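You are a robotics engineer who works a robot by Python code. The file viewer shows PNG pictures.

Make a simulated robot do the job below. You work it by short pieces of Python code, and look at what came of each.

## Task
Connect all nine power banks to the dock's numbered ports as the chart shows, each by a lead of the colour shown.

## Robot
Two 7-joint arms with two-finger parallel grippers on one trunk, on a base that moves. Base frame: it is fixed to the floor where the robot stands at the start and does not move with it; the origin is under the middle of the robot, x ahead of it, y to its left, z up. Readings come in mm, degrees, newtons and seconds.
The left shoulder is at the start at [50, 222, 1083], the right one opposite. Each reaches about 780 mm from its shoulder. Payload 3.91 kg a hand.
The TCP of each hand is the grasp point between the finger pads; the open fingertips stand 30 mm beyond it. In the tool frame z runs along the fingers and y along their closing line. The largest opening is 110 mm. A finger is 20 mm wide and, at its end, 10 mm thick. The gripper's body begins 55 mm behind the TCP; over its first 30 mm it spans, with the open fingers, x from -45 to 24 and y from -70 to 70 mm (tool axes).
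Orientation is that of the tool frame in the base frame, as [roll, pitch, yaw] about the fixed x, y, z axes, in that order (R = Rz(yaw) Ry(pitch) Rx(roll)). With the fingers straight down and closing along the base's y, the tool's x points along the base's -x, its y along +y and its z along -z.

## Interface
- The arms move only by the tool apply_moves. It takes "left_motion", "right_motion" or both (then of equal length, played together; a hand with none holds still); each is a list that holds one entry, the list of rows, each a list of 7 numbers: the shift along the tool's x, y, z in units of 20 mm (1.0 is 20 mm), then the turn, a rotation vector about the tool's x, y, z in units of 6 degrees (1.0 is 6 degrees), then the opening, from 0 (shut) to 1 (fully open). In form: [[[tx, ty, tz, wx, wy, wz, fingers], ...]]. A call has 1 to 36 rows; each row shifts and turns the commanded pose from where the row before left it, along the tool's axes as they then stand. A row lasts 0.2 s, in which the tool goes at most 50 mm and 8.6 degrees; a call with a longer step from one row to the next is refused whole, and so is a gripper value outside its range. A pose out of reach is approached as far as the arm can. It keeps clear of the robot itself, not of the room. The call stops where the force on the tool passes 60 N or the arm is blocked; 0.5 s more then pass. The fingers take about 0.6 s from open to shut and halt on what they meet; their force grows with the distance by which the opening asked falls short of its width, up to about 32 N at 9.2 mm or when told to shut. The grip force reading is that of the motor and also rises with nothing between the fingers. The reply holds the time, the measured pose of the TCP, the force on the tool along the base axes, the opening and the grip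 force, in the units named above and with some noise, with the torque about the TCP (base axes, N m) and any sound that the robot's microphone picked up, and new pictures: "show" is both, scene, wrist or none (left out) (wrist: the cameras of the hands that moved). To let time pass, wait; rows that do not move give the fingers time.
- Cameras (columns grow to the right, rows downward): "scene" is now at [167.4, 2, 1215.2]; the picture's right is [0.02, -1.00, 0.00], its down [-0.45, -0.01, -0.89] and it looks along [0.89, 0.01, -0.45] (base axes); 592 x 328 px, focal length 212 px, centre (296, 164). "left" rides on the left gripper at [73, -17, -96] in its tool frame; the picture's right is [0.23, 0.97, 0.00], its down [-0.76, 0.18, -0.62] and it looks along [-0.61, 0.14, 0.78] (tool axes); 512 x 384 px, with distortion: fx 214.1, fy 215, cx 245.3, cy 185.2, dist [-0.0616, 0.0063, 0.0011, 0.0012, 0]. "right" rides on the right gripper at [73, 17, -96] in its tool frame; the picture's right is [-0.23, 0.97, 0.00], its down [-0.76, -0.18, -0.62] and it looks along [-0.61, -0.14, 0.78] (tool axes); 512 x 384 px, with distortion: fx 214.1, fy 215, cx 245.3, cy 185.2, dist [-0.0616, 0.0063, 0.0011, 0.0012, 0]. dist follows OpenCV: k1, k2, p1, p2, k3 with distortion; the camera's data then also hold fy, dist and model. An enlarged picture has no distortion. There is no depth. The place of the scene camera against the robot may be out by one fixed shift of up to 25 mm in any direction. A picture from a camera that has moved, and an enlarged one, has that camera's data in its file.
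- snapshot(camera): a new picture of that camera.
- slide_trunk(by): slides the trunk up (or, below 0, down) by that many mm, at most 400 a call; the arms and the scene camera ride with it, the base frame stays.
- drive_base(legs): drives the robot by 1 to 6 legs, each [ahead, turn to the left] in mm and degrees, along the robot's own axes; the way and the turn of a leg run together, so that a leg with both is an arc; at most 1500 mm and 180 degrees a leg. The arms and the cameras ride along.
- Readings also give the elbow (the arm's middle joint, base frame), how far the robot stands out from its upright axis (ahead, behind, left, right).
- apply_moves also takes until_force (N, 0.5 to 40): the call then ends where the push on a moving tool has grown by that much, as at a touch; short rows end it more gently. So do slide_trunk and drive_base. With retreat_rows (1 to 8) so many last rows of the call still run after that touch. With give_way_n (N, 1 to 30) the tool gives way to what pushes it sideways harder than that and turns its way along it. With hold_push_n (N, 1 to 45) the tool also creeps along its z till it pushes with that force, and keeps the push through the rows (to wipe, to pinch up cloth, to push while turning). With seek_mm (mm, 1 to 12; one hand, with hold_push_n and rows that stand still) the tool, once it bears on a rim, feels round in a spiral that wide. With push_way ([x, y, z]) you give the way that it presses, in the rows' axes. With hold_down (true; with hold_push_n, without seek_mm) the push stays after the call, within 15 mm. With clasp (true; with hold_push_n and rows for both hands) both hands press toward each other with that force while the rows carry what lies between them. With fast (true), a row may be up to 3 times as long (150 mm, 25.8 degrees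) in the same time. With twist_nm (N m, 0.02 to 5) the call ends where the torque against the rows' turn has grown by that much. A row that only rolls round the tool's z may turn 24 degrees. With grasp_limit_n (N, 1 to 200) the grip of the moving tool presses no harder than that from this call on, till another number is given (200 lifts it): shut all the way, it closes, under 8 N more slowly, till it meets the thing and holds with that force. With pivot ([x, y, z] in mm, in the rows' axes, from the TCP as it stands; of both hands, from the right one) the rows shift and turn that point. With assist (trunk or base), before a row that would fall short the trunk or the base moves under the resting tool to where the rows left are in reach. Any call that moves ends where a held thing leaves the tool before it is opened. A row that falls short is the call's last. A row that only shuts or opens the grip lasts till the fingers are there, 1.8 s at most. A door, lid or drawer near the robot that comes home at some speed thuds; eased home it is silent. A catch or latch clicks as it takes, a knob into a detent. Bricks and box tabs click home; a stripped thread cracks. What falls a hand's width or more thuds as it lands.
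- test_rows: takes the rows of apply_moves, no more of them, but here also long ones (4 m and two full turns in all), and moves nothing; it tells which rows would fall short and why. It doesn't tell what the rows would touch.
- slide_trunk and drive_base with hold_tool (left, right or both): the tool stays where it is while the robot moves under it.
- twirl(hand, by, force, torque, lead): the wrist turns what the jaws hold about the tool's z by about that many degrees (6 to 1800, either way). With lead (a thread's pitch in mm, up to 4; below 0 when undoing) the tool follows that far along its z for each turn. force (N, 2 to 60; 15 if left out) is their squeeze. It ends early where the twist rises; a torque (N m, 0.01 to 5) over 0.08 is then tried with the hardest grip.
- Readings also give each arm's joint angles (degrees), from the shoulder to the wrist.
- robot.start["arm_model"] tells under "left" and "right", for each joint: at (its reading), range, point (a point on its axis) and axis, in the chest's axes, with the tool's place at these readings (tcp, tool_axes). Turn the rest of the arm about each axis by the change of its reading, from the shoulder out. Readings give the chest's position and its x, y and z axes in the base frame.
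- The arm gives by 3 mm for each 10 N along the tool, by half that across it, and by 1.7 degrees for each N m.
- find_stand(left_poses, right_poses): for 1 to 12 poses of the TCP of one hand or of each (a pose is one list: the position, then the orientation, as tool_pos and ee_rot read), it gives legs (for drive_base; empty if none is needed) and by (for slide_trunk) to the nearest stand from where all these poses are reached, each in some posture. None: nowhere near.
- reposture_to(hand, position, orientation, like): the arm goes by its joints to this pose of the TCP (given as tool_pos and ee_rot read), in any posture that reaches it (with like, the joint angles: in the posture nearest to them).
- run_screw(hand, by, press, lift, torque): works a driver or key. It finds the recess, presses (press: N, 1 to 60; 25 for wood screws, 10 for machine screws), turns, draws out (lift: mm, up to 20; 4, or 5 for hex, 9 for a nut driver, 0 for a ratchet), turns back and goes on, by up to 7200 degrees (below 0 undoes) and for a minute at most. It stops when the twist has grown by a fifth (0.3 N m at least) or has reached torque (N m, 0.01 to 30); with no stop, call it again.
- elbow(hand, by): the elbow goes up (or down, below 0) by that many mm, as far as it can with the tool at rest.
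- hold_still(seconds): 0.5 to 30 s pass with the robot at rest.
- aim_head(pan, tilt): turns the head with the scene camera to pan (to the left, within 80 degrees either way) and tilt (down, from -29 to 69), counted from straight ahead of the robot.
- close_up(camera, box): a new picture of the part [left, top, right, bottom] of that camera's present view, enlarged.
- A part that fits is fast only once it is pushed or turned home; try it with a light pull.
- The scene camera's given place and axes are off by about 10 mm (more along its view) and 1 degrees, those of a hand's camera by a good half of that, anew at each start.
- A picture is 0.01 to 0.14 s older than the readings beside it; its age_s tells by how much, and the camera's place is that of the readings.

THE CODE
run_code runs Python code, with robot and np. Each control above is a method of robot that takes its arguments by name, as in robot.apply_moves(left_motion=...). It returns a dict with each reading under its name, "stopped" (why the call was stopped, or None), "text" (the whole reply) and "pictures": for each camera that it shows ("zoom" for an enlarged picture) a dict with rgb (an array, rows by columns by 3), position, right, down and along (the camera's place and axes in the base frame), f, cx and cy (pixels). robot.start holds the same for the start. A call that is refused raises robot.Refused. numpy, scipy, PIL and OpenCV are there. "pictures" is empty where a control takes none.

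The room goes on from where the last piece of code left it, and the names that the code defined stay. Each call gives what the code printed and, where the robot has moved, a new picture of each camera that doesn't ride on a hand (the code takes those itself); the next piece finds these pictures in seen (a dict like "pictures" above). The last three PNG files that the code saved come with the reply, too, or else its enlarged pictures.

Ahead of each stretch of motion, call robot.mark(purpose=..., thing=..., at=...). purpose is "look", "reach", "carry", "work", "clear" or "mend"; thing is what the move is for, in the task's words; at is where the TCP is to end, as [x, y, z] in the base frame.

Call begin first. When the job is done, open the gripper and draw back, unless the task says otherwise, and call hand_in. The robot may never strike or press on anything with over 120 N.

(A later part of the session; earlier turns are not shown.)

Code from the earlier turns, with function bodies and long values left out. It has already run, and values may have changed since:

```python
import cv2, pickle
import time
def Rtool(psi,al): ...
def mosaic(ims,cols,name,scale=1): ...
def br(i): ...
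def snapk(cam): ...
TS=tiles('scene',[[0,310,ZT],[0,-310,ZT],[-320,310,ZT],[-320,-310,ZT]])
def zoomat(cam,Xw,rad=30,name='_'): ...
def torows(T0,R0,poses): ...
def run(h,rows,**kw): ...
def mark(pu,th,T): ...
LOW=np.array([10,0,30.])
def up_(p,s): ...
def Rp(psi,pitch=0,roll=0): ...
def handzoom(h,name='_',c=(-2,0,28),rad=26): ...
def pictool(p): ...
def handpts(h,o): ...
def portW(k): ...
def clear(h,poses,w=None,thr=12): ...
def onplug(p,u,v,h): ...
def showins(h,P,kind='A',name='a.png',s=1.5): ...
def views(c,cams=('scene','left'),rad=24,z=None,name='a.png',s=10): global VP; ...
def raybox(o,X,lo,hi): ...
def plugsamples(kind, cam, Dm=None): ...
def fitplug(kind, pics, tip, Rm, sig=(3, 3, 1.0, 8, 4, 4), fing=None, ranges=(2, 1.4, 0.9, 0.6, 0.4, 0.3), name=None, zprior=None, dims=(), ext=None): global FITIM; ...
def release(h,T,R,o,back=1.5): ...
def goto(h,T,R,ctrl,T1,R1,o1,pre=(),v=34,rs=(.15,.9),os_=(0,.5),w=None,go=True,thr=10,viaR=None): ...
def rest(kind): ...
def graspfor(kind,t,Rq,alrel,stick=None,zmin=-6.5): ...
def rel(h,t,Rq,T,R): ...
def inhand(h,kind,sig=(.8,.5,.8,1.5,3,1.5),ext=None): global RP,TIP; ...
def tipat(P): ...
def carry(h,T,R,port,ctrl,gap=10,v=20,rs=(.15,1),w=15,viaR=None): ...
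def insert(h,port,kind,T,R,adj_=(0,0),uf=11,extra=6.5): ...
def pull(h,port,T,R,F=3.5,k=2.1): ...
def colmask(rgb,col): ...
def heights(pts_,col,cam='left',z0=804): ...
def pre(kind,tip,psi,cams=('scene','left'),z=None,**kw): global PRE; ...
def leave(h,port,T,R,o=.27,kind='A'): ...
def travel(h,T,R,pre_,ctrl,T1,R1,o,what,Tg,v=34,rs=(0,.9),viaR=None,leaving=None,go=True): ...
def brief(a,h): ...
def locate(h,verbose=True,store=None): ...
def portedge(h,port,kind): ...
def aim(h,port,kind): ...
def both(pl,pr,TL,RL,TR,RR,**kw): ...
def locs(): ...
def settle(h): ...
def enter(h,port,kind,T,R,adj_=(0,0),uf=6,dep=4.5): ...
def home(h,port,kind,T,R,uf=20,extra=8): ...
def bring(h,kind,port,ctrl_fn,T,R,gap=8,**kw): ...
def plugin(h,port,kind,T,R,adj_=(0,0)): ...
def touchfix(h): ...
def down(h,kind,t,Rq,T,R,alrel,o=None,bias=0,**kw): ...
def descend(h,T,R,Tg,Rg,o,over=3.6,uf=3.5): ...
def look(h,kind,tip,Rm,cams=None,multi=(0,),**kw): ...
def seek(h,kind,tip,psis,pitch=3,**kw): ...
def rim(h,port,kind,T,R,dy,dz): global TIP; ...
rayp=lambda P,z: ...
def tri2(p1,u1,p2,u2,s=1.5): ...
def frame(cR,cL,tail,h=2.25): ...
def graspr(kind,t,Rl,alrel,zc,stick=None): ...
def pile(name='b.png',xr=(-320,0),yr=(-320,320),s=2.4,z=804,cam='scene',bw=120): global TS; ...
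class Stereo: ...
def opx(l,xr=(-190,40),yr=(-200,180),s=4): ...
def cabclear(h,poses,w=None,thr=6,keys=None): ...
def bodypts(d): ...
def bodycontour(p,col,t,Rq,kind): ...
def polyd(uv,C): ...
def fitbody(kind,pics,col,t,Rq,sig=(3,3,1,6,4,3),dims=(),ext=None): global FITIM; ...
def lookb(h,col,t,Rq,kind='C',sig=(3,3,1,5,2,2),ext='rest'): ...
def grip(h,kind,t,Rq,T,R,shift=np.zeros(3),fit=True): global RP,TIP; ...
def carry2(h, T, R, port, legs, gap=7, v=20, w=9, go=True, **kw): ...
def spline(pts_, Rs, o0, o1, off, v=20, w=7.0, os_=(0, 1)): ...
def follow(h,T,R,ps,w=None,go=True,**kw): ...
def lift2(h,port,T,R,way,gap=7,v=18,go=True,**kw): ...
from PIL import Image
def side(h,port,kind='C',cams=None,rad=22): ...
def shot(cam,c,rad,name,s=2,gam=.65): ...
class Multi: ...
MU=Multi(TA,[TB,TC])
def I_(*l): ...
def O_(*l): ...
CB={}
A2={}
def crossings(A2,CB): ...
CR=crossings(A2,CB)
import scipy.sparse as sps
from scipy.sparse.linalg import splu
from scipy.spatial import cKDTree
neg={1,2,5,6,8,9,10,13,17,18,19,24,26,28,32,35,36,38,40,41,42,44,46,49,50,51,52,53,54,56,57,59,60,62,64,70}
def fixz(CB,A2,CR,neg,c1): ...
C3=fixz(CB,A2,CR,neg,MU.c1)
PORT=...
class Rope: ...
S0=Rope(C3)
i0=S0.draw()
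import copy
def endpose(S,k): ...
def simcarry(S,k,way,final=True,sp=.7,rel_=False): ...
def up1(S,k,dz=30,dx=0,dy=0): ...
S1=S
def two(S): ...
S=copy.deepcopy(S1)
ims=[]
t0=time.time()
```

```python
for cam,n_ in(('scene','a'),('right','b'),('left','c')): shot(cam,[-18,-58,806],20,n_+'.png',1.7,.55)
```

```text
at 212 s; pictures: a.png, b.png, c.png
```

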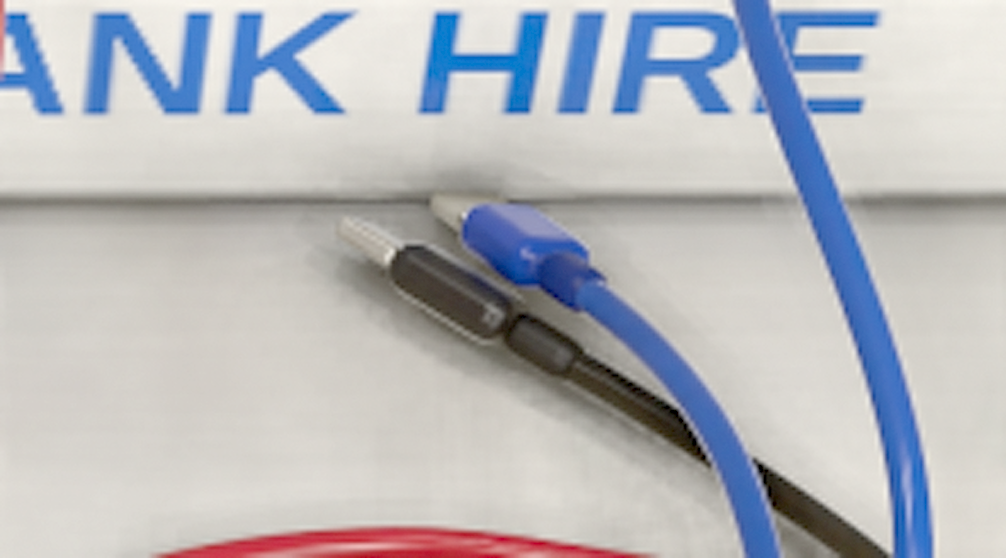

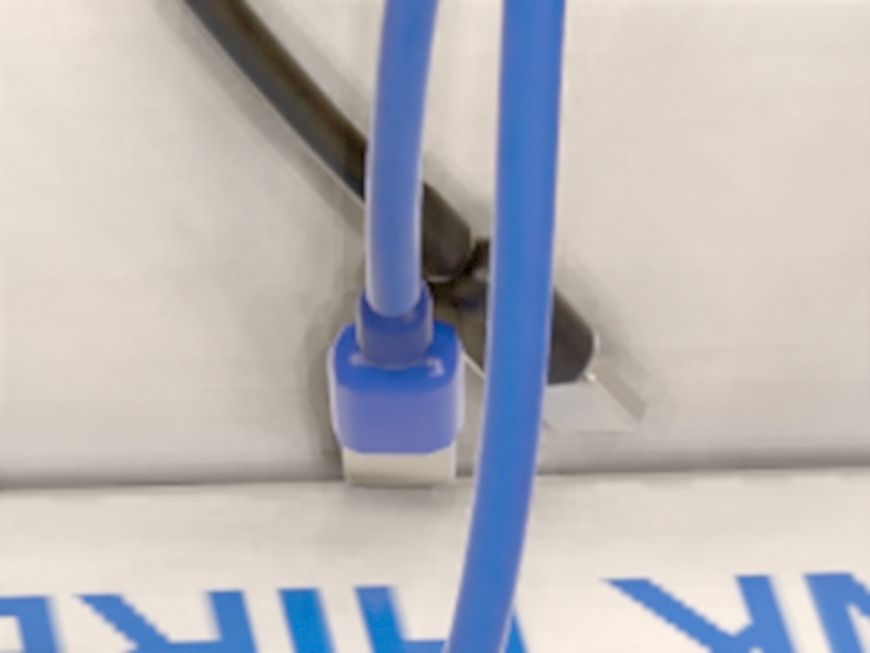

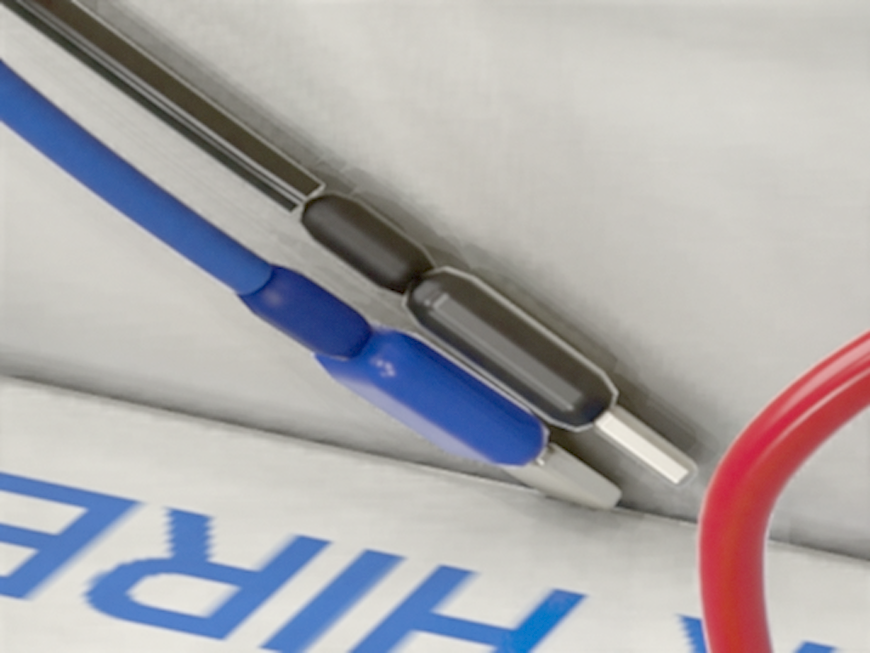

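```python
def simdrag(S,k,near,way,sp=.7):
    Y=S.rope(k);i=np.linalg.norm((Y[:-1]+Y[1:])[:,:2]/2-near,axis=1).argmin();j=S.ks.index(k)*S.n+i;c=(Y[i]+Y[i+1])/2;d=Y[i+1]-Y[i];print('node',i,c,np.degrees(np.arctan2(d[1],d[0])))
    W_=[np.r_[c,np.degrees(np.arctan2(d[1],d[0]))]]+[np.array(w,float) for w in way];mx=0
    for a,b in zip(W_,W_[1:]):
        n_=int(np.linalg.norm((b-a)[:3])/sp)+1
        for q in range(n_):
            w=a+(b-a)*(q+1)/n_;d=Rp(w[3])[:,0]*4;S.fix[j]=w[:3]-d;S.fix[j+1]=w[:3]+d;S.step();mx=max(mx,max(S.tens().values())) if q%10==0 else mx
    S.fix.pop(j);S.fix.pop(j+1)
    for q in range(100): S.step()
    print('max',mx,{q:np.round(np.r_[endpose(S,q)[0],endpose(S,q)[1]]).astype(int).tolist() for q in S.ks if S.ks.index(q)*S.n+S.n-1 not in S.fix})
S=copy.deepcopy(S0);ims=[];t0=time.time()
simdrag(S,'B2',[-143,-42],[[-155,-30,830,-50],[-210,10,830,-42],[-264,53,806,-37]]);ims.append(two(S));S3=copy.deepcopy(S)
simcarry(S,'B2',[up1(S,'B2',40),[-110,20,900,-15],[-35,65,942,0]]);ims.append(two(S))
simcarry(S,'K1',[[-12,-108,805,0],[-20,-108,890,0],[-35,-20,940,0]])
simcarry(S,'R3',[up1(S,'R3',40,-10),[-70,-140,910,-50],[-35,-80,942,0]]);ims.append(two(S))
simcarry(S,'B3',[[-30,-180,825,-50],[-40,-180,900,-30],[-35,-280,942,0]]);ims.append(two(S));S4=S
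mosaic(ims,2,'a.png');print(time.time()-t0)
```

```text
node 41 [-145.21  -48.07  810.48] -51.84072947663118
max 0.32 {'R1': [-128, 241, 801, 89], 'K3': [-268, -104, 801, -131], 'B1': [-161, 224, 801, 108], 'K1': [-8, -52, 801, 42], 'R3': [-94, -151, 801, -92], 'K2': [-246, -188, 801, -116], 'B2': [-149, -57, 810, -22], 'B3': [-48, -161, 801, -56]}
B2 max 0.06 {} dmin 3.5 {'R1': [-128, 240, 801, 88], 'K3': [-268, -104, 801, -130], 'B1': [-160, 220, 801, 107], 'K1': [-9, -53, 801, 48], 'R3': [-93, -151, 801, -94], 'K2': [-245, -186, 801, -116], 'B3': [-47, -161, 801, -56]}
K1 max 0.22 {'K1': 0.16} dmin 3.4 {'R1': [-128, 239, 801, 88], 'K3': [-267, -105, 801, -129], 'B1': [-159, 218, 801, 108], 'R3': [-82, -122, 801, -82], 'K2': [-244, -182, 801, -119], 'B3': [-37, -117, 801, -69]}
R3 max 0.22 {'K1': 0.05, 'R3': 0.15} dmin 3.5 {'R1': [-129, 231, 801, 92], 'K3': [-267, -105, 801, -128], 'B1': [-154, 209, 801, 106], 'K2': [-239, -172, 801, -123], 'B3': [-35, -116, 801, -64]}
B3 max 0.36 {'B1': 0.07, 'K1': 0.05, 'R3': 0.05, 'B3': 0.18} dmin 3.3 {'R1': [-129, 215, 801, 96], 'K3': [-266, -106, 801, -126], 'B1': [-133, 138, 805, 105], 'K2': [-236, -165, 801, -124]}
25.001543283462524
at 212 s; pictures: a.png
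```

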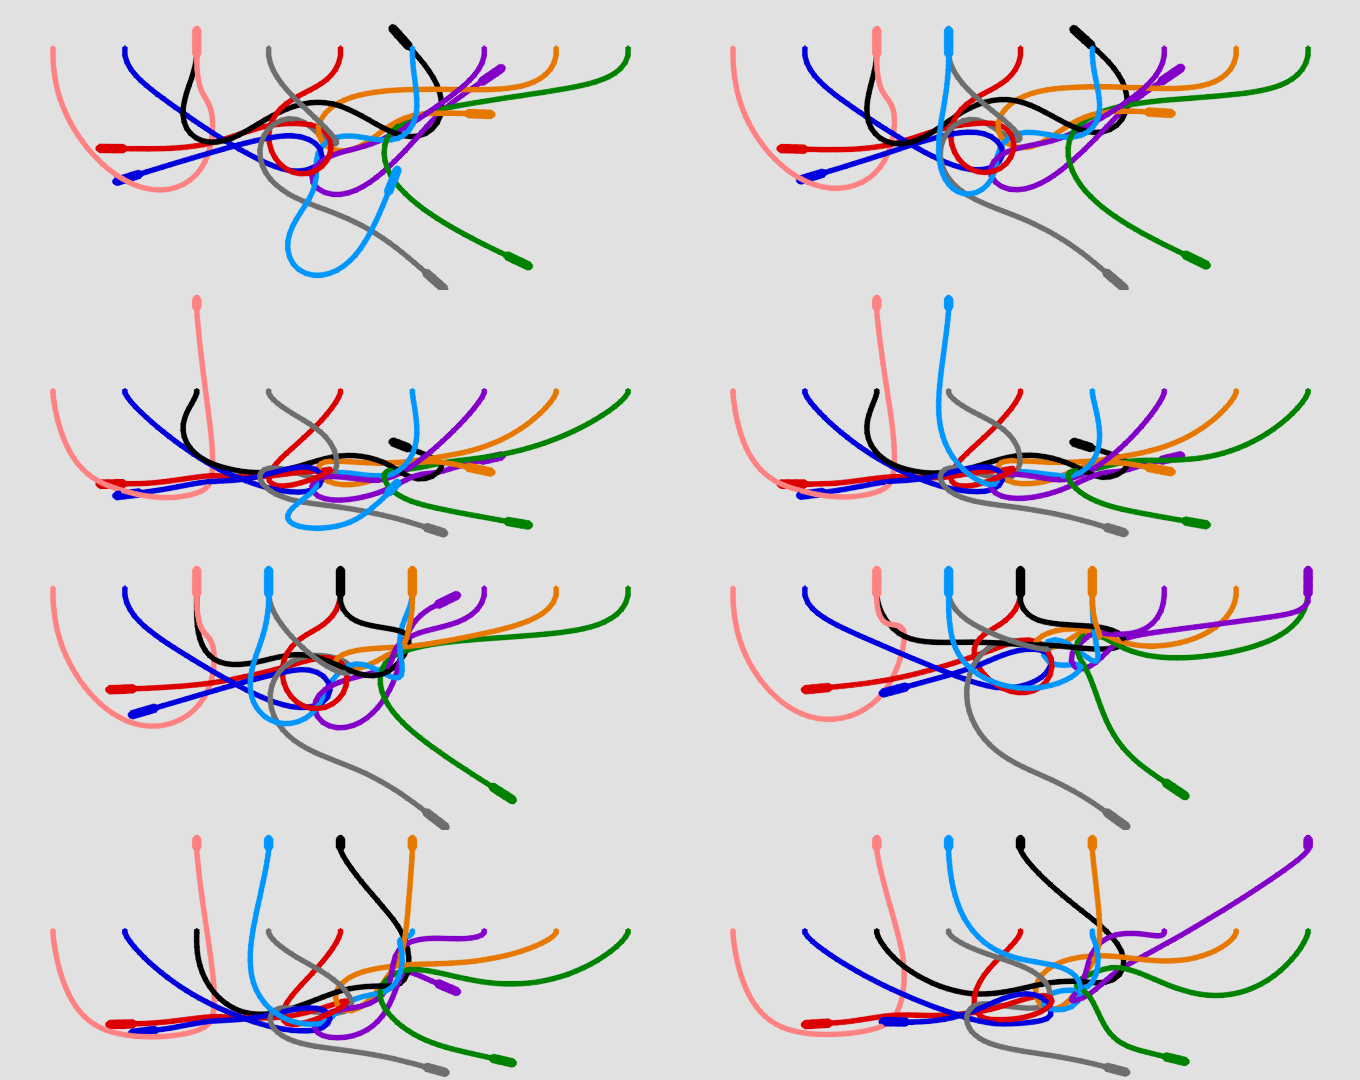

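```python
def step2(s):
    x=s.x;N=s.N;f=-(s.KB@x.ravel()).reshape(N,3);f[:,2]-=s.w;I3=np.eye(3);RI=[];CI=[];V=[];rad=np.where(np.arange(N)%s.n>=s.n-4,1.6,0.)
    def add(idx,wt,M):
        B=wt[:,:,None,None,None]*wt[:,None,:,None,None]*M[:,None,None];i=idx[:,:,None,None,None]*3+np.arange(3)[:,None];j=idx[:,None,:,None,None]*3+np.arange(3)
        i,j=np.broadcast_arrays(i,j);RI.append(i.ravel());CI.append(j.ravel());V.append(B.ravel())
    a=s.sa;e=x[a+1]-x[a];l=np.linalg.norm(e,axis=1);t=e/l[:,None];Tn=6*(l-s.l0);s.T=Tn;np.add.at(f,a,Tn[:,None]*t);np.add.at(f,a+1,-Tn[:,None]*t);tt=t[:,:,None]*t[:,None]
    add(np.c_[a,a+1],np.tile([-1.,1],(len(a),1)),6*tt+(np.abs(Tn)/l)[:,None,None]*(I3-tt))
    pr=cKDTree(x[a]+e/2).query_pairs(14.5,output_type='ndarray');i,j=pr.T;k=np.abs(a[i]-a[j])>2;i,j=i[k],j[k]
    r=x[a[i]]-x[a[j]];d1,d2=e[i],e[j];aa=l[i]**2;ee=l[j]**2;b=(d1*d2).sum(1);c=(d1*r).sum(1);ff=(d2*r).sum(1)
    u=np.clip((b*ff-c*ee)/(aa*ee-b*b+1e-6),0,1);w=np.clip((b*u+ff)/ee,0,1);u=np.clip((b*w-c)/aa,0,1);w=np.clip((b*u+ff)/ee,0,1);g=r+d1*u[:,None]-d2*w[:,None];d0=np.linalg.norm(g,axis=1);d=d0-rad[a[i]]-rad[a[j]];k=d<5.2
    i,j,u,w,g,d,d0=i[k],j[k],u[k],w[k],g[k],d[k],d0[k];s.dmin=d.min() if len(d) else 9;nn=g/d0[:,None];F=.01*np.exp(np.minimum((4-d)/.3,7));idx=np.c_[a[i],a[i]+1,a[j],a[j]+1];wt=np.c_[1-u,u,w-1,-w]
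    np.add.at(f,idx.ravel(),(wt[:,:,None]*(F[:,None]*nn)[:,None]).reshape(-1,3));vr=np.linalg.norm((wt[:,:,None]*s.v[idx]).sum(1),axis=1);NN=nn[:,:,None]*nn[:,None]
    add(idx,wt,(F/.3+.003)[:,None,None]*NN+(s.mu*F/np.maximum(vr,.03))[:,None,None]*(I3-NN))
    Dg=np.full((N,3),3e-4);sp=np.maximum(np.linalg.norm(s.v,axis=1),.01)
    for ax,dd,sg in((2,x[:,2]-801.7-rad*.7,1),(0,-2-x[:,0],-1)):
        F=.001*np.exp(np.minimum(-dd/.25,8));f[:,ax]+=sg*F;Dg[:,ax]+=F/.25+.004*(dd<1)
        for o in range(3):
            if o!=ax: Dg[:,o]+=.9*np.minimum(F,.05)/sp
    for i,p in s.fix.items(): f[i]+=30*(p-x[i]);Dg[i]+=30
    A_=sps.csc_matrix((np.concatenate(V),(np.concatenate(RI),np.concatenate(CI))),shape=(3*N,3*N))+s.KB+sps.diags(Dg.ravel())
    dx=splu(A_.tocsc(),permc_spec='MMD_AT_PLUS_A',diag_pivot_thresh=0,options=dict(SymmetricMode=True)).solve(f.ravel()).reshape(N,3);m=np.linalg.norm(dx,axis=1);dx*=np.minimum(1,1.1/(m+1e-9))[:,None];s.x=x+dx;s.v=dx
Rope.step=step2
ims=[];t0=time.time()
for mu in(.4,.7):
    S=copy.deepcopy(S0);S.mu=mu
    simdrag(S,'K1',[-82,85],[[-115,130,865,-90],[-120,190,890,-90],[-100,265,905,-90]]);ims.append(two(S))
    simdrag(S,'B2',S.rope('B2')[41:43,:2].mean(0),[[-155,-30,830,-50],[-210,10,830,-42],[-264,53,806,-37]]);ims.append(two(S))
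mosaic(ims,2,'a.png');print(time.time()-t0)
```

```text
node 23 [-97.1   76.96 802.63] -65.48487824748871
max 0.3 {'R1': [-128, 242, 803, 90], 'K3': [-269, -104, 803, -132], 'B1': [-167, 238, 803, 111], 'K1': [-97, -19, 803, -97], 'R3': [-88, -152, 802, -94], 'K2': [-248, -193, 803, -116], 'B2': [-2, -60, 802, 9], 'B3': [-50, -159, 803, -61]}
node 41 [-149.3   -45.33  809.55] -49.13043471278311
max 0.28 {'R1': [-128, 241, 803, 89], 'K3': [-268, -104, 803, -130], 'B1': [-164, 232, 802, 106], 'K1': [-103, -21, 802, -103], 'R3': [-89, -147, 803, -97], 'K2': [-245, -186, 803, -118], 'B2': [-151, -63, 809, -20], 'B3': [-51, -150, 803, -49]}
node 23 [-97.1   76.96 802.63] -65.48487824748871
max 0.63 {'R1': [-128, 245, 803, 90], 'K3': [-269, -104, 803, -132], 'B1': [-167, 239, 803, 112], 'K1': [-97, -18, 802, -96], 'R3': [-86, -149, 802, -87], 'K2': [-246, -188, 803, -119], 'B2': [-1, -59, 802, -13], 'B3': [-51, -158, 803, -61]}
node 41 [-149.57  -42.39  810.37] -44.73505246759598
max 0.34 {'R1': [-129, 242, 803, 92], 'K3': [-266, -105, 803, -124], 'B1': [-165, 235, 803, 111], 'K1': [-112, -19, 802, -106], 'R3': [-90, -148, 802, -93], 'K2': [-242, -181, 803, -118], 'B2': [-135, -49, 811, 1], 'B3': [-54, -145, 803, -46]}
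22.14950966835022
at 212 s; pictures: a.png
```

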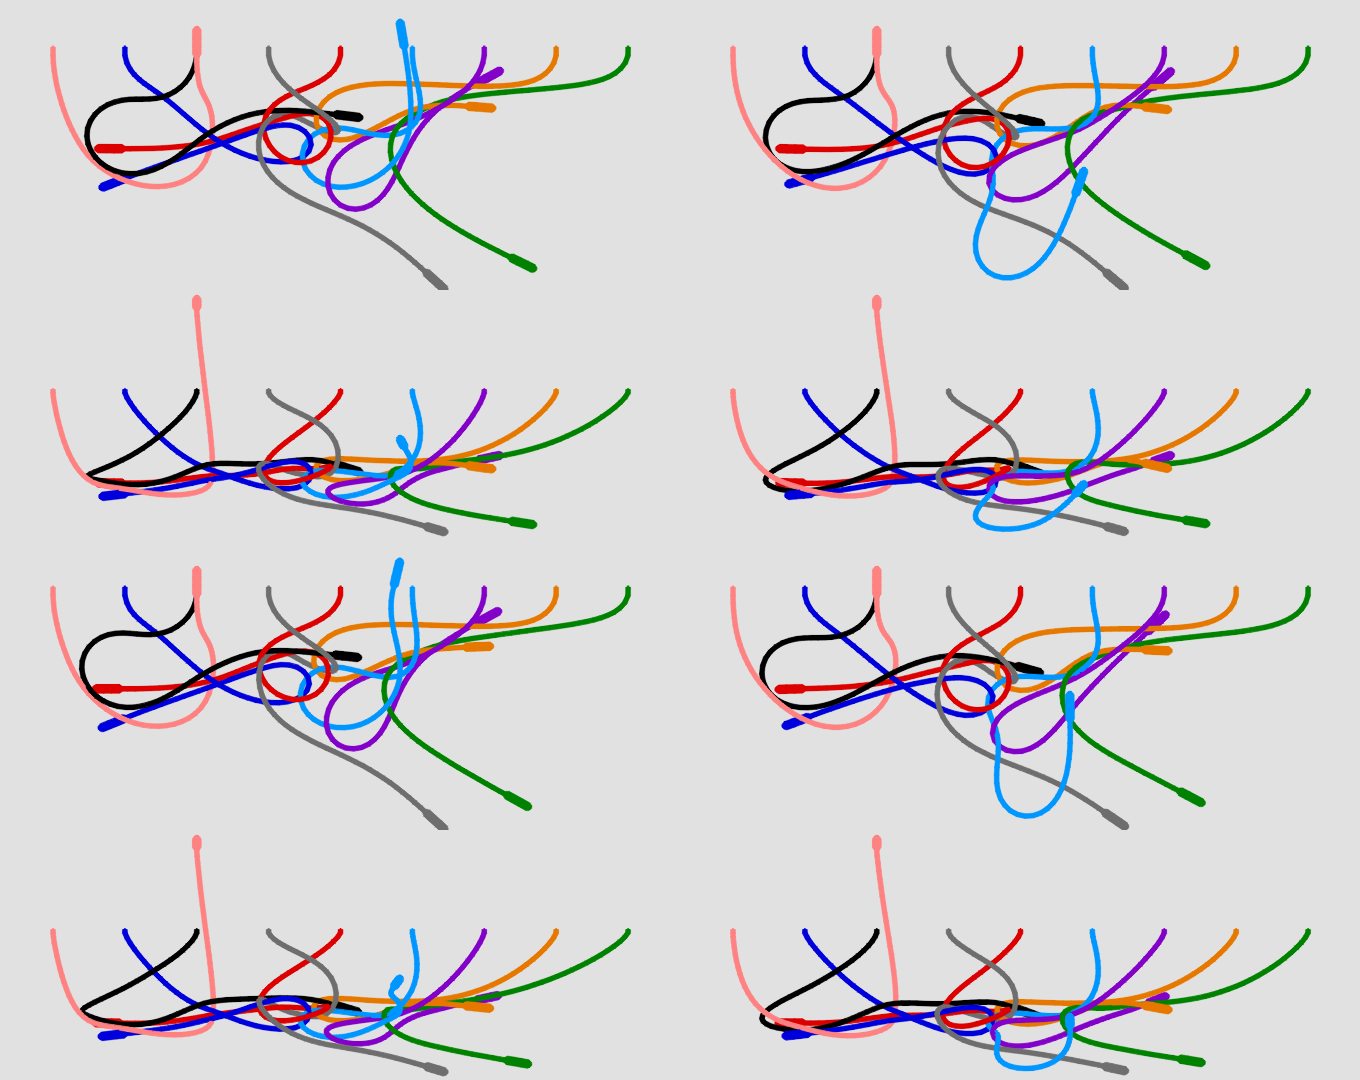

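```python
Y=C3['K1'];sK=np.r_[0,np.cumsum(np.linalg.norm(np.diff(Y,axis=0),axis=1))]
for i in range(24,64,4): print(i,round(sK[i]-9),np.round(Y[i]))
T,R=locate('left',False);L0=T+R@LOW
R1=Rtool(-65,12);pts=[L0,L0+[-5,0,18],[-122,130,915],[-112,102,900]]
ps=spline(pts,[R,R,Rtool(-25,12),R1],.12,.17,LOW,v=16)
THING='black lead of port 3'
mark('reach',THING,np.array([-85,90,860.]))
a=follow('left',T,R,ps)
locs();TL,RL=locate('left');TR,RR=locate('right',False)
xr=(-170,40);yr=(-40,240)
pile('a.png',xr,yr,4,804,'scene',80);TA=TS
pile('b.png',xr,(-40,340),3,804,'right',130);TB=TS
Image.fromarray(up_(snapk('left'),2)).save('c.png')
```

```text
24 92 [-99. 126. 883.]
28 103 [-95. 120. 874.]
32 115 [-91. 113. 866.]
36 126 [-88. 105. 858.]
40 137 [-86.  98. 850.]
44 149 [-84.  90. 841.]
48 160 [-83.  83. 833.]
52 172 [-82.  75. 825.]
56 183 [-83.  67. 818.]
60 193 [-86.  57. 813.]
clearance {} of 11
left hand would fall short: row 10, 11 (row 10: joint 7 at its end (1 is at the shoulder); short by 6.0 mm and 6.0 degrees; another posture of the arm reaches the last pose; with assist the robot looks for a place from which the rows are in reach)
scene corr [ 0.01  0.11  0.13 -0.   -0.    0.01] 6
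locate left ['E'] corr [ 1.08 -0.06  1.31  0.    0.02 -0.  ] res 0.1 TCP [-95.56 143.44 920.42]
at 212 s; pictures: scene, a.png, b.png, c.png
```

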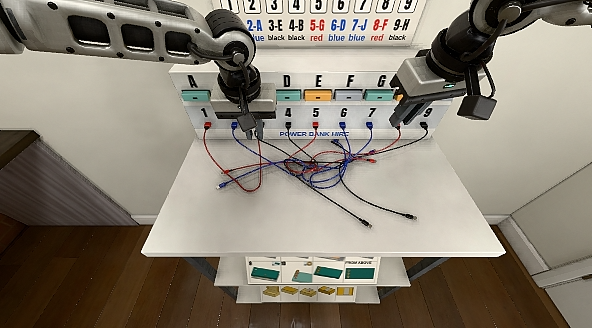

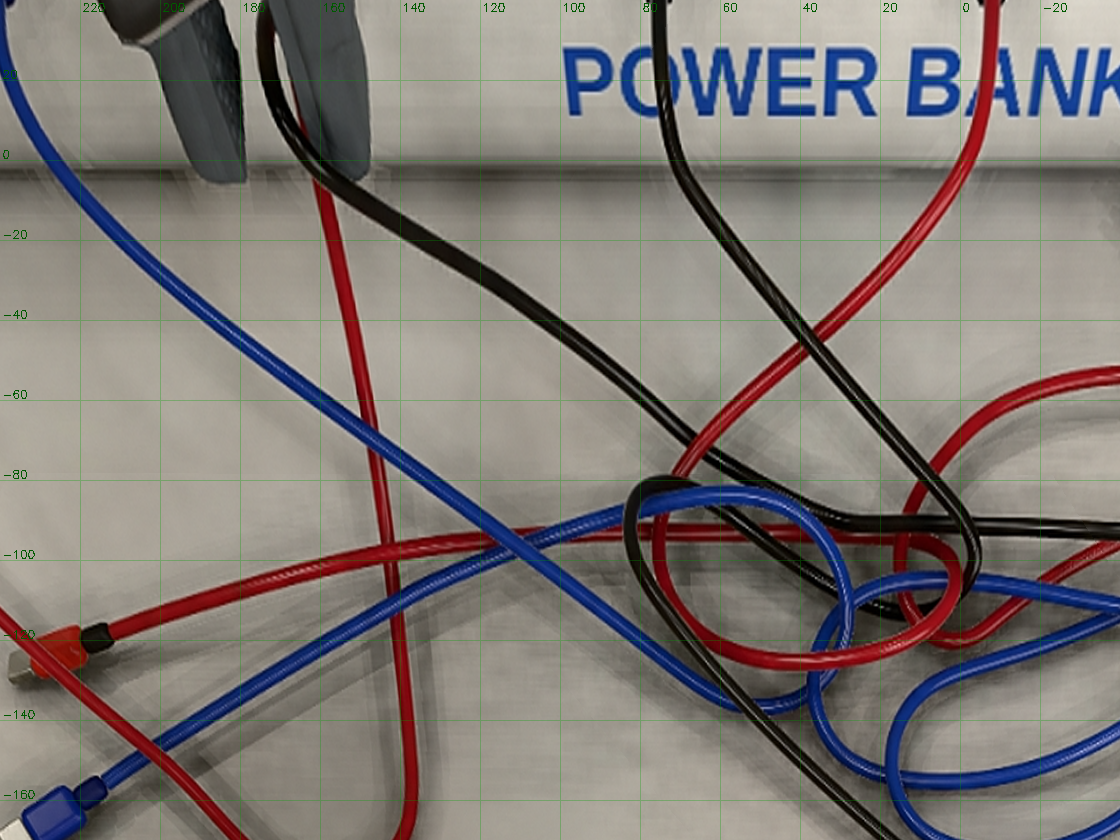

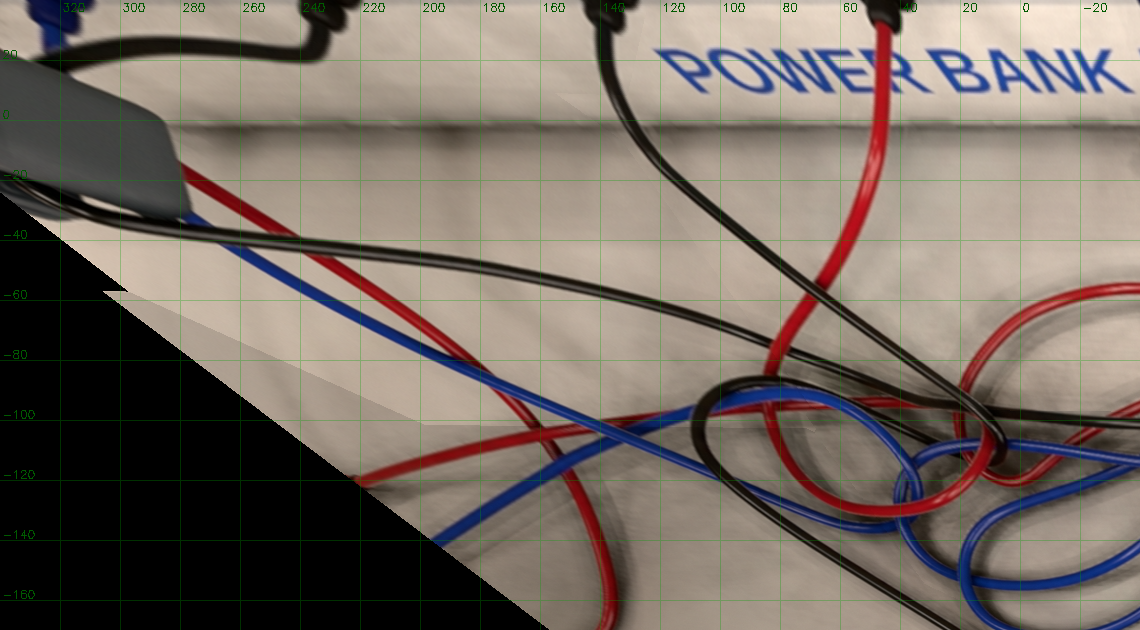

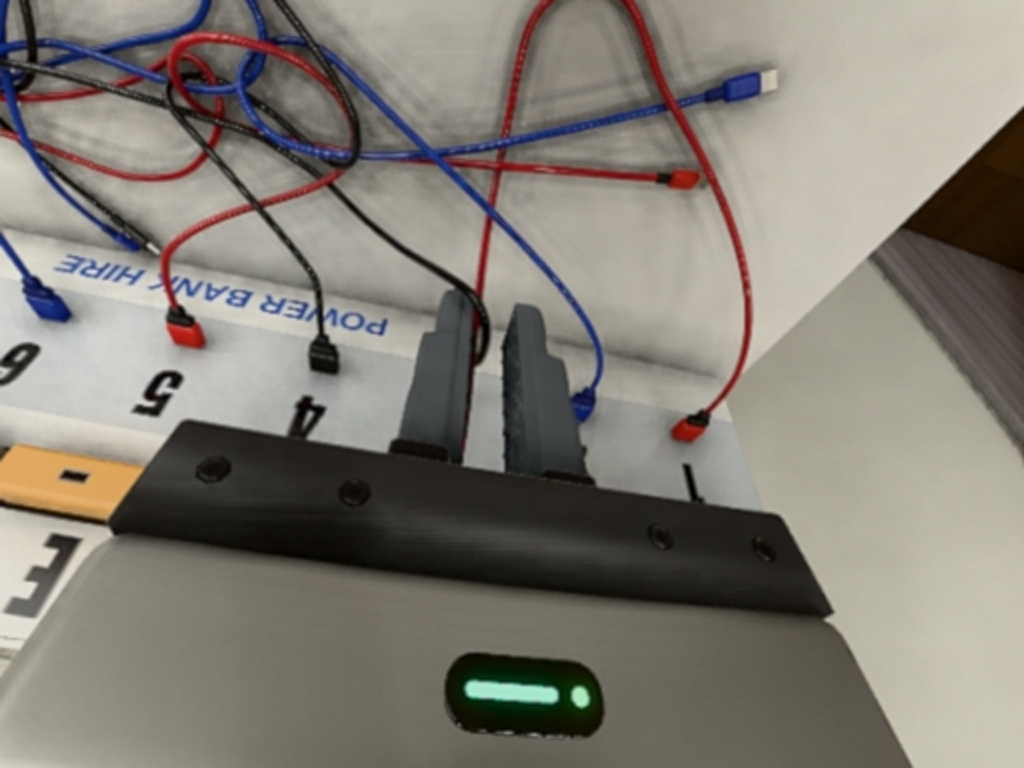

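```python
T,R=locate('left',False);L0=T+R@LOW
R1=Rtool(75,8);pts=[L0,L0+[-6,0,17],[-124,125,918],[-112,88,900],[-95,80,875]]
ps=spline(pts,[R,Rtool(5,12),Rtool(25,12),Rtool(58,10),R1],.12,.16,LOW,v=16)
mark('reach',THING,np.array([-85,90,860.]))
a=follow('left',T,R,ps)
if a:
    locs();TL,RL=locate('left');TR,RR=locate('right',False)
    pile('a.png',xr,yr,4,804,'scene',80);TA=TS
    pile('b.png',xr,(-40,340),3,804,'right',130);TB=TS
    pile(None,xr,yr,3,804,'left',170);TC=TS
    Image.fromarray(up_(snapk('left'),2)).save('c.png')
```

```text
clearance {} of 12
left t=215.2 TCP [-94.3  86.  905.4] psi 74.8 al 8.3 roll -0.1 F [0.1 0.2 0.4] grip 17.9 0.1 q [97, 11, -113, 74, -83, 77, -46] | 
scene corr [ 0.02  0.15 -0.02 -0.   -0.   -0.  ] 6
locate left ['D'] corr [ 0.27  0.29  0.17 -0.    0.   -0.  ] res 0.0 TCP [-94.77  86.95 906.62]
at 215 s; pictures: scene, a.png, b.png, c.png
```

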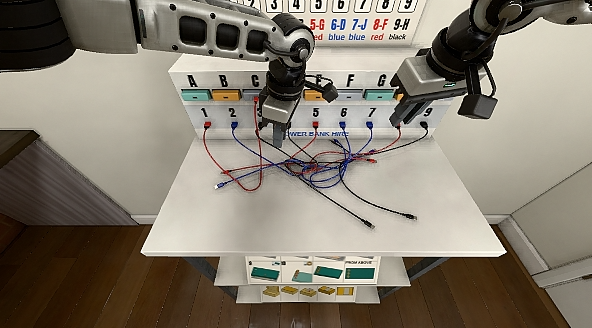

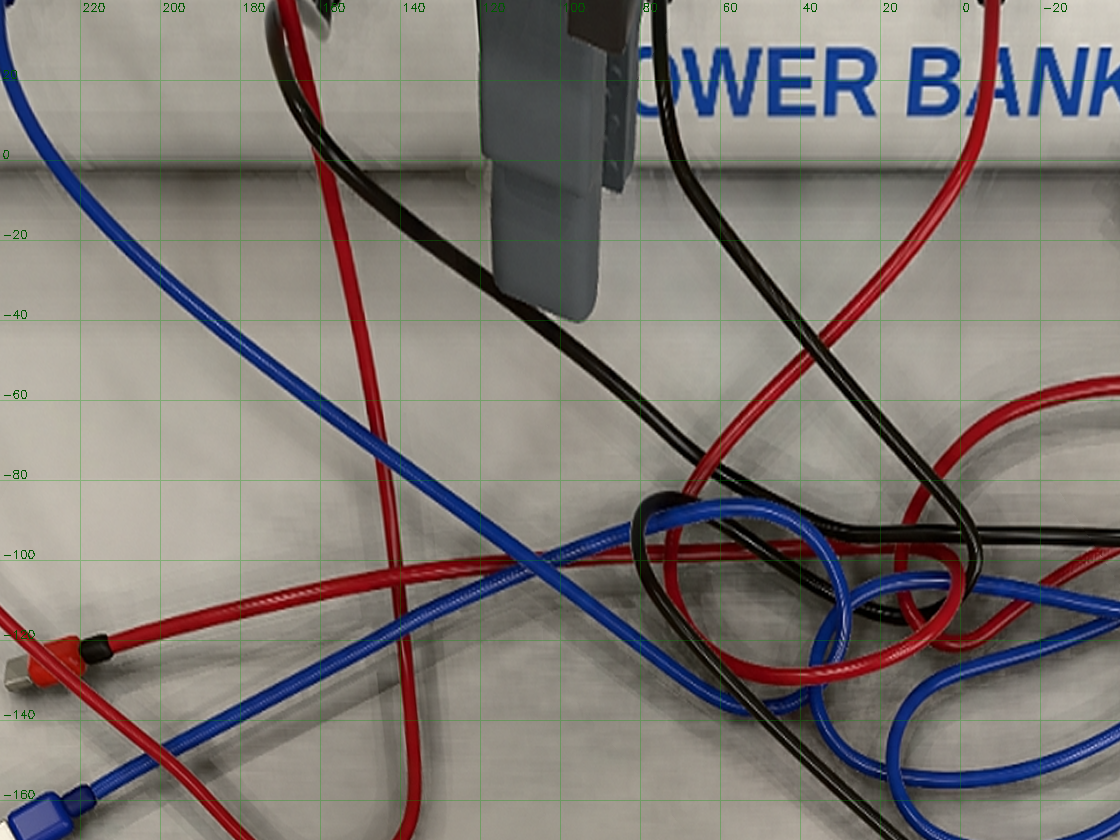

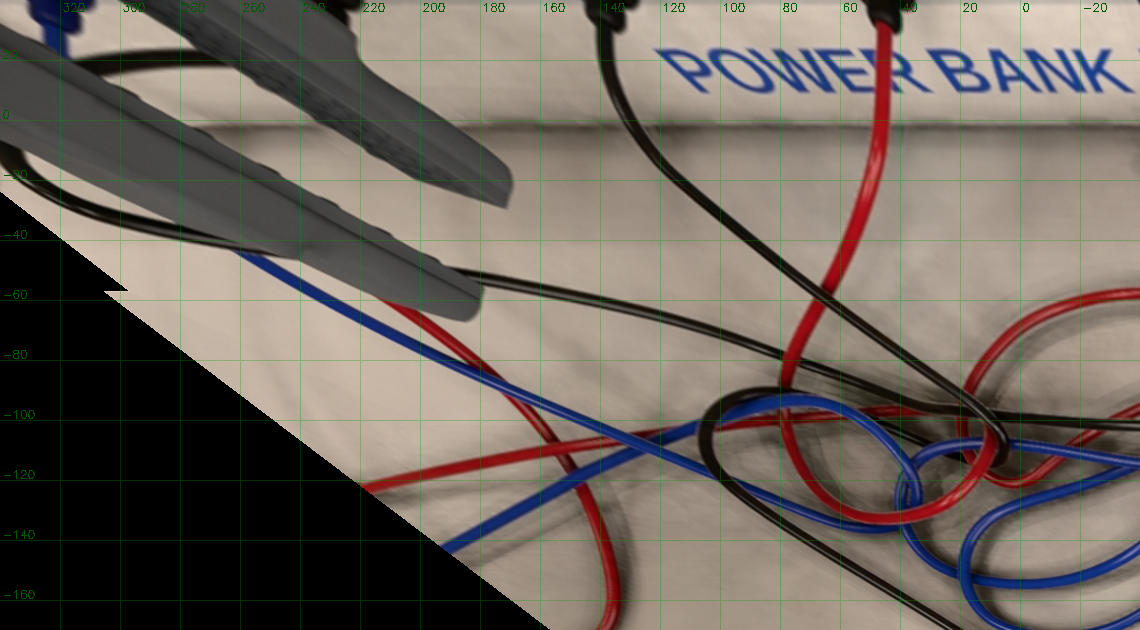

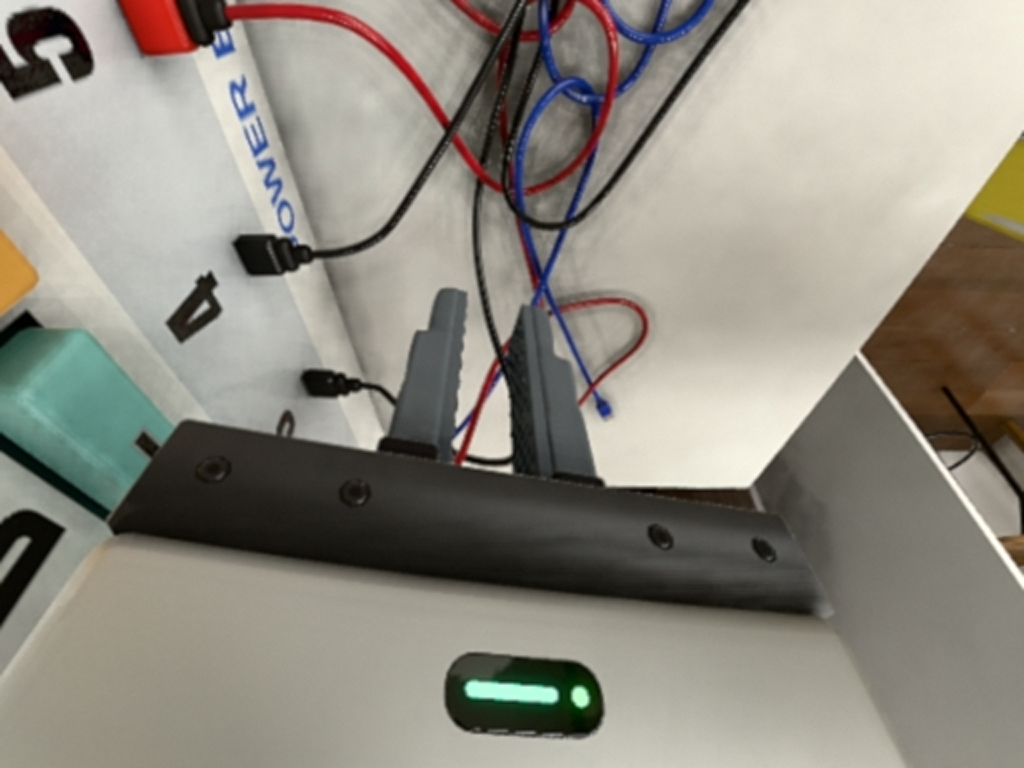

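```python
MU=Multi(TA,[TB,TC],xr=(-170,60),yr=(-60,360))
def PX(l,xr,yr,s): return [(xr[1]-v/s,yr[1]-u/s) for u,v in zip(l[::2],l[1::2])]
Y,_=MU.trace(PX([330,165,420,235,500,295,580,360,640,410,700,462,760,500,830,530],xr,yr,4),'k')
print(np.round(Y[::3]))
i=np.abs(Y[:,1]-79).argmin();j=np.abs(Y[:,1]-97).argmin();d=Y[j]-Y[i];psi=np.degrees(np.arctan2(d[1],d[0]));print(Y[i],Y[j],psi)
Rg=Rtool(psi,20);Lg=Y[i]+[0,0,-2.5];T,R=TL,RL
ps=spline([T+R@LOW,Lg+[0,-4,22],Lg],[R,Rtool(psi-3,18),Rg],.16,.13,LOW,v=12)
clear('left',ps)
for k_ in('R1','K3','B1'):
    H=handpts('left',.13)['fing']@Rg.T+ps[-1][0];print(k_,cKDTree(H).query(C3[k_])[0].min())
```

```text
[[-75. 140. 870.]
 [-79. 134. 869.]
 [-85. 128. 870.]
 [-89. 122. 869.]
 [-92. 116. 868.]
 [-94. 110. 865.]
 [-92. 105. 859.]
 [-90.  99. 852.]
 [-88.  94. 844.]
 [-87.  88. 838.]
 [-86.  82. 832.]
 [-86.  76. 826.]
 [-87.  69. 820.]
 [-87.  63. 815.]
 [-90.  55. 812.]
 [-92.  47. 810.]
 [-95.  38. 809.]]
[-86.12  79.8  829.85] [-89.14  97.46 849.2 ] 99.70813173592846
clearance {('body', 'banks'): (2.9, 5), ('cam', 'banks'): (7.8, 5)} of 6
R1 12.482692594076948
K3 2.232629508456053
B1 7.81646492605375
at 215 s; pictures: none, as the robot has not moved
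```

```python
Rg=Rp(90,0,-6)@Rtool(0,18);print(Rg[:,2]);Lg=np.array([-87.,80,828])
ps=spline([T+R@LOW,Lg+[-2,-3,22],Lg],[R,Rp(86,0,-4)@Rtool(0,15),Rg],.16,.13,LOW,v=12)
a=follow('left',T,R,ps)
T,R=pictool(snapk('left'));print(T+R@LOW)
p=handzoom('left',rad=34);Image.fromarray(br(up_(p,1.5))).save('a.png');shot('right',[-88,88,840],35,'b.png',1.5);shot('scene',[-88,88,840],35,'c.png',1.3)
```

```text
[ 0.1   0.31 -0.95]
clearance {} of 4
left t=216.4 TCP [-88.8  81.1 859.4] psi 90.2 al 18.0 roll -6.0 F [ 0.5 -0.1  0.3] grip 14.9 0.1 q [93, 2, -119, 66, -89, 78, -25] | 
[-86.71  79.74 829.72]
at 216 s; pictures: scene, a.png, b.png, c.png
```

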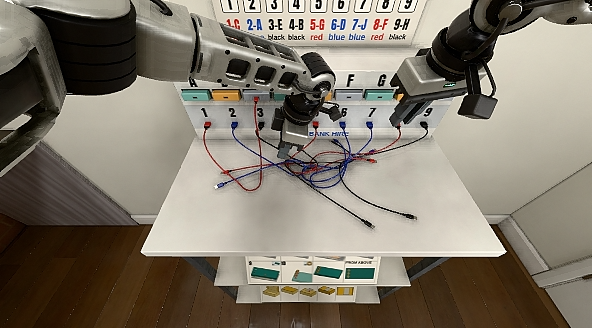

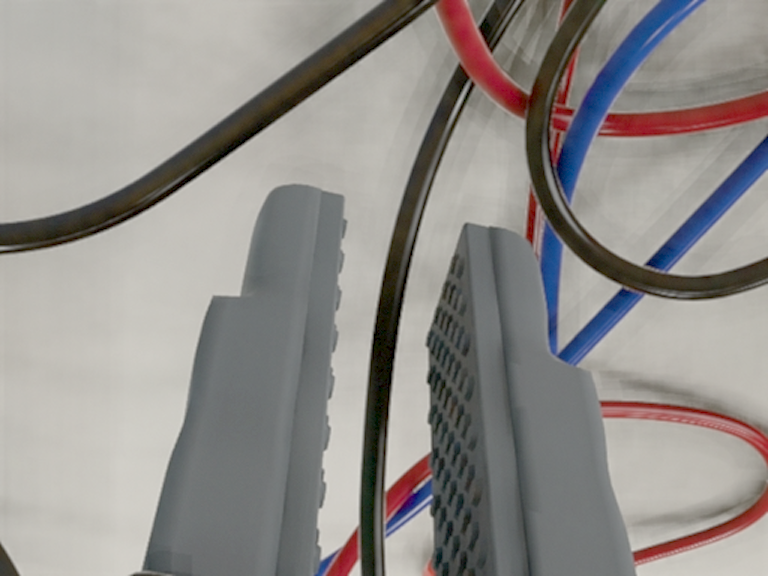

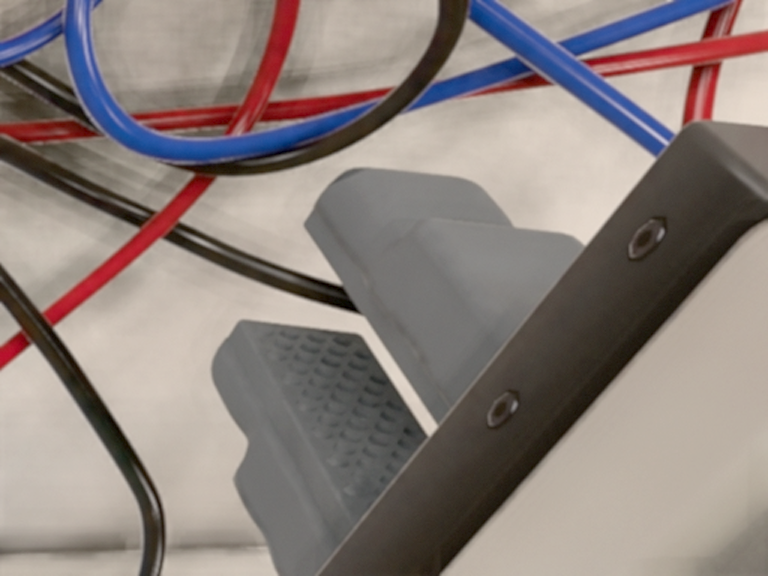

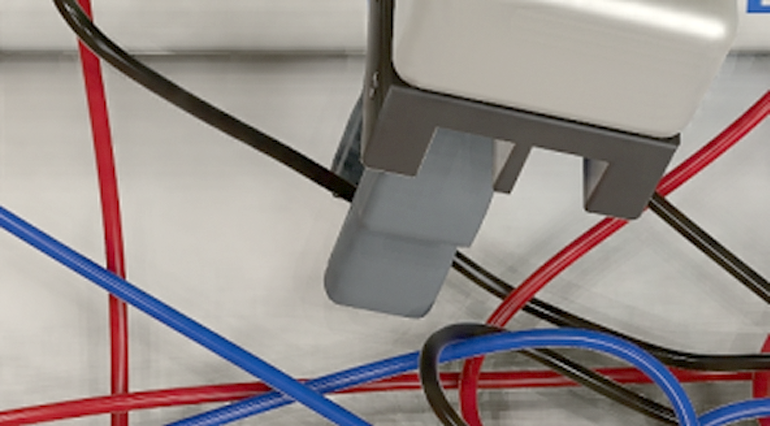

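```python
T1=T+R[:,2]*2
run('left',torows(T,R,[(T1,R,.05),(T1,R,0)]));T=T1;L0=T+R@LOW
pts=[L0,[-112,100,848],[-140,140,878],[-135,200,893]];Rs=[R,Rp(85,0,-4)@Rtool(0,16),Rtool(60,14),Rtool(25,12)]
ps=spline(pts,Rs,0,0,LOW,v=10,w=5)
mark('work',THING+', drawn out of the knot',ps[-1][0]);a=follow('left',T,R,ps,4,until_force=5)
locs();TR,RR=locate('right',False)
xr=(-180,10);yr=(-190,110)
pile('a.png',xr,yr,4,804,'scene',80);TA=TS
Image.fromarray(up_(snapk('right'),2)).save('b.png')
```

```text
left t=217.0 TCP [-89.4  80.6 857.5] psi 90.2 al 18.0 roll -6.0 F [ 0.2 -0.6 -0.1] grip 2.5 32.1 q [93, 2, -120, 66, -89, 78, -25] | 
clearance {} of 16
left t=223.8 TCP [-131.   202.4  922.5] psi 24.9 al 12.0 roll -0.1 F [-0.7 -2.6 -0.3] grip 2.5 32.3 q [106, 37, -120, 103, -95, 67, -90] | 
scene corr [ 0.05  0.06  0.15 -0.    0.    0.  ] 5
at 224 s; pictures: scene, a.png, b.png
```

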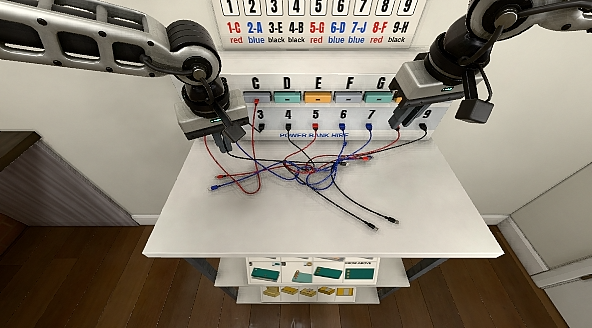

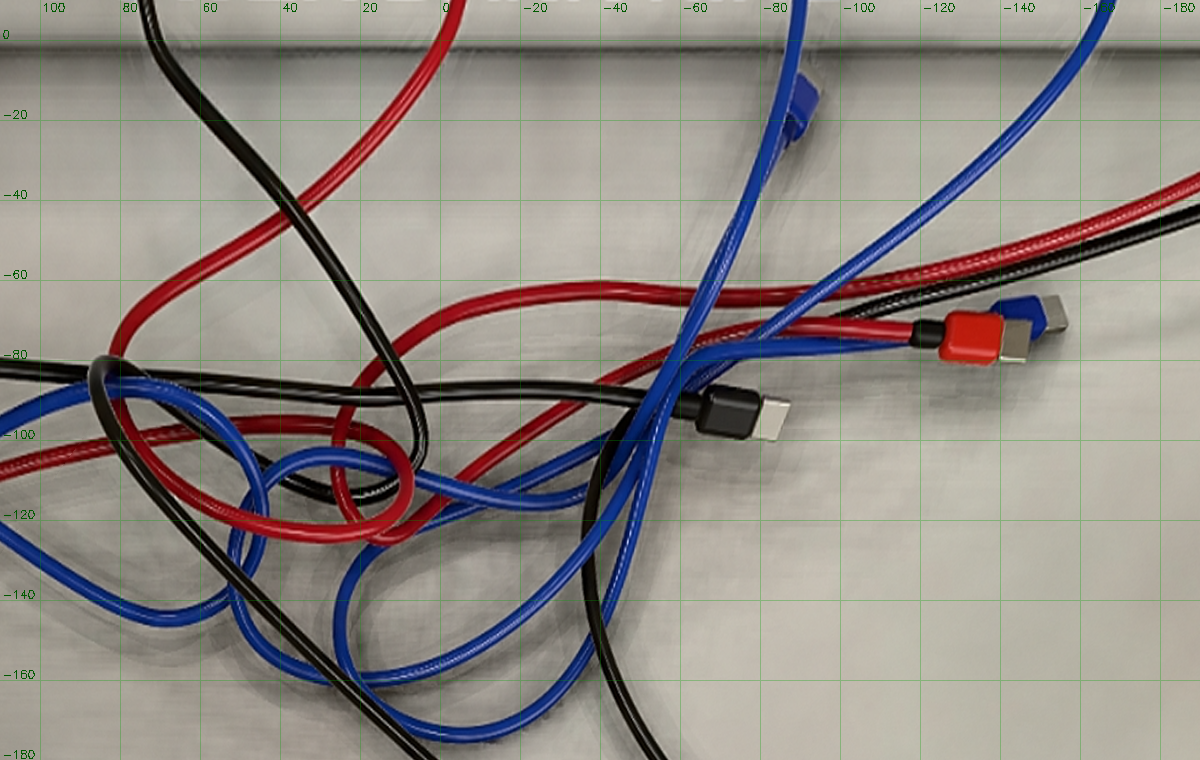

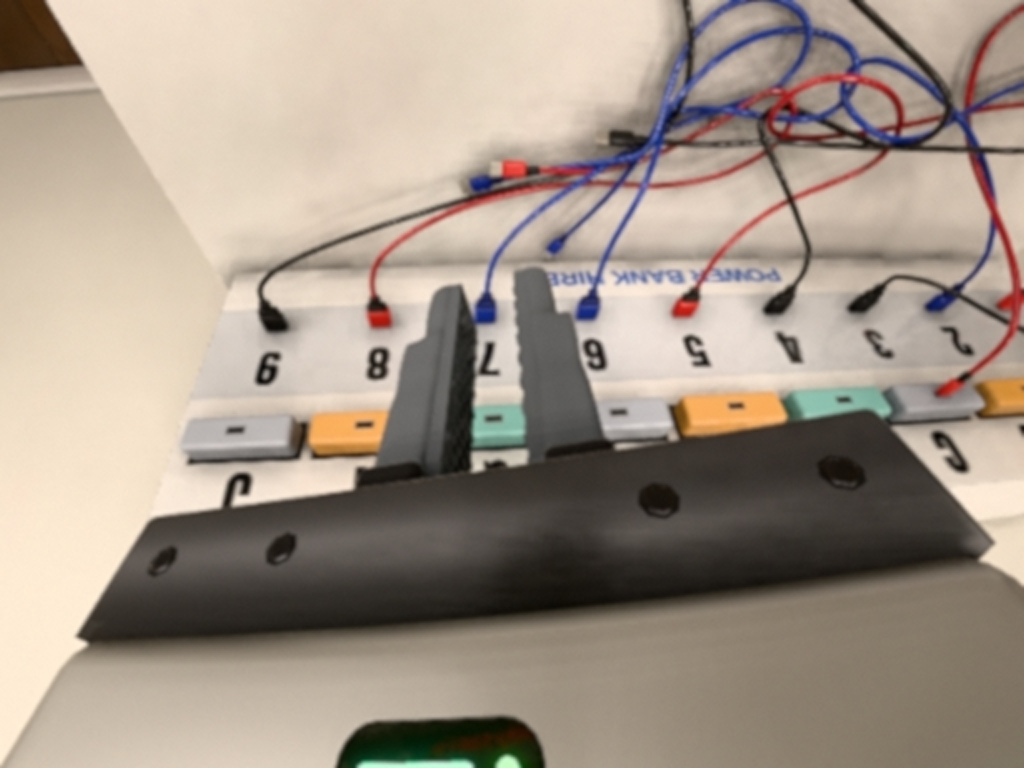

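```python
shot('scene',[-105,-58,820],28,'a.png',1.7);shot('right',[-105,-58,820],28,'b.png',1.7)
p=zoomat('scene',np.array([-100,150,860]),110);Image.fromarray(up_(p,2)).save('c.png')
```

```text
at 224 s; pictures: a.png, b.png, c.png
```

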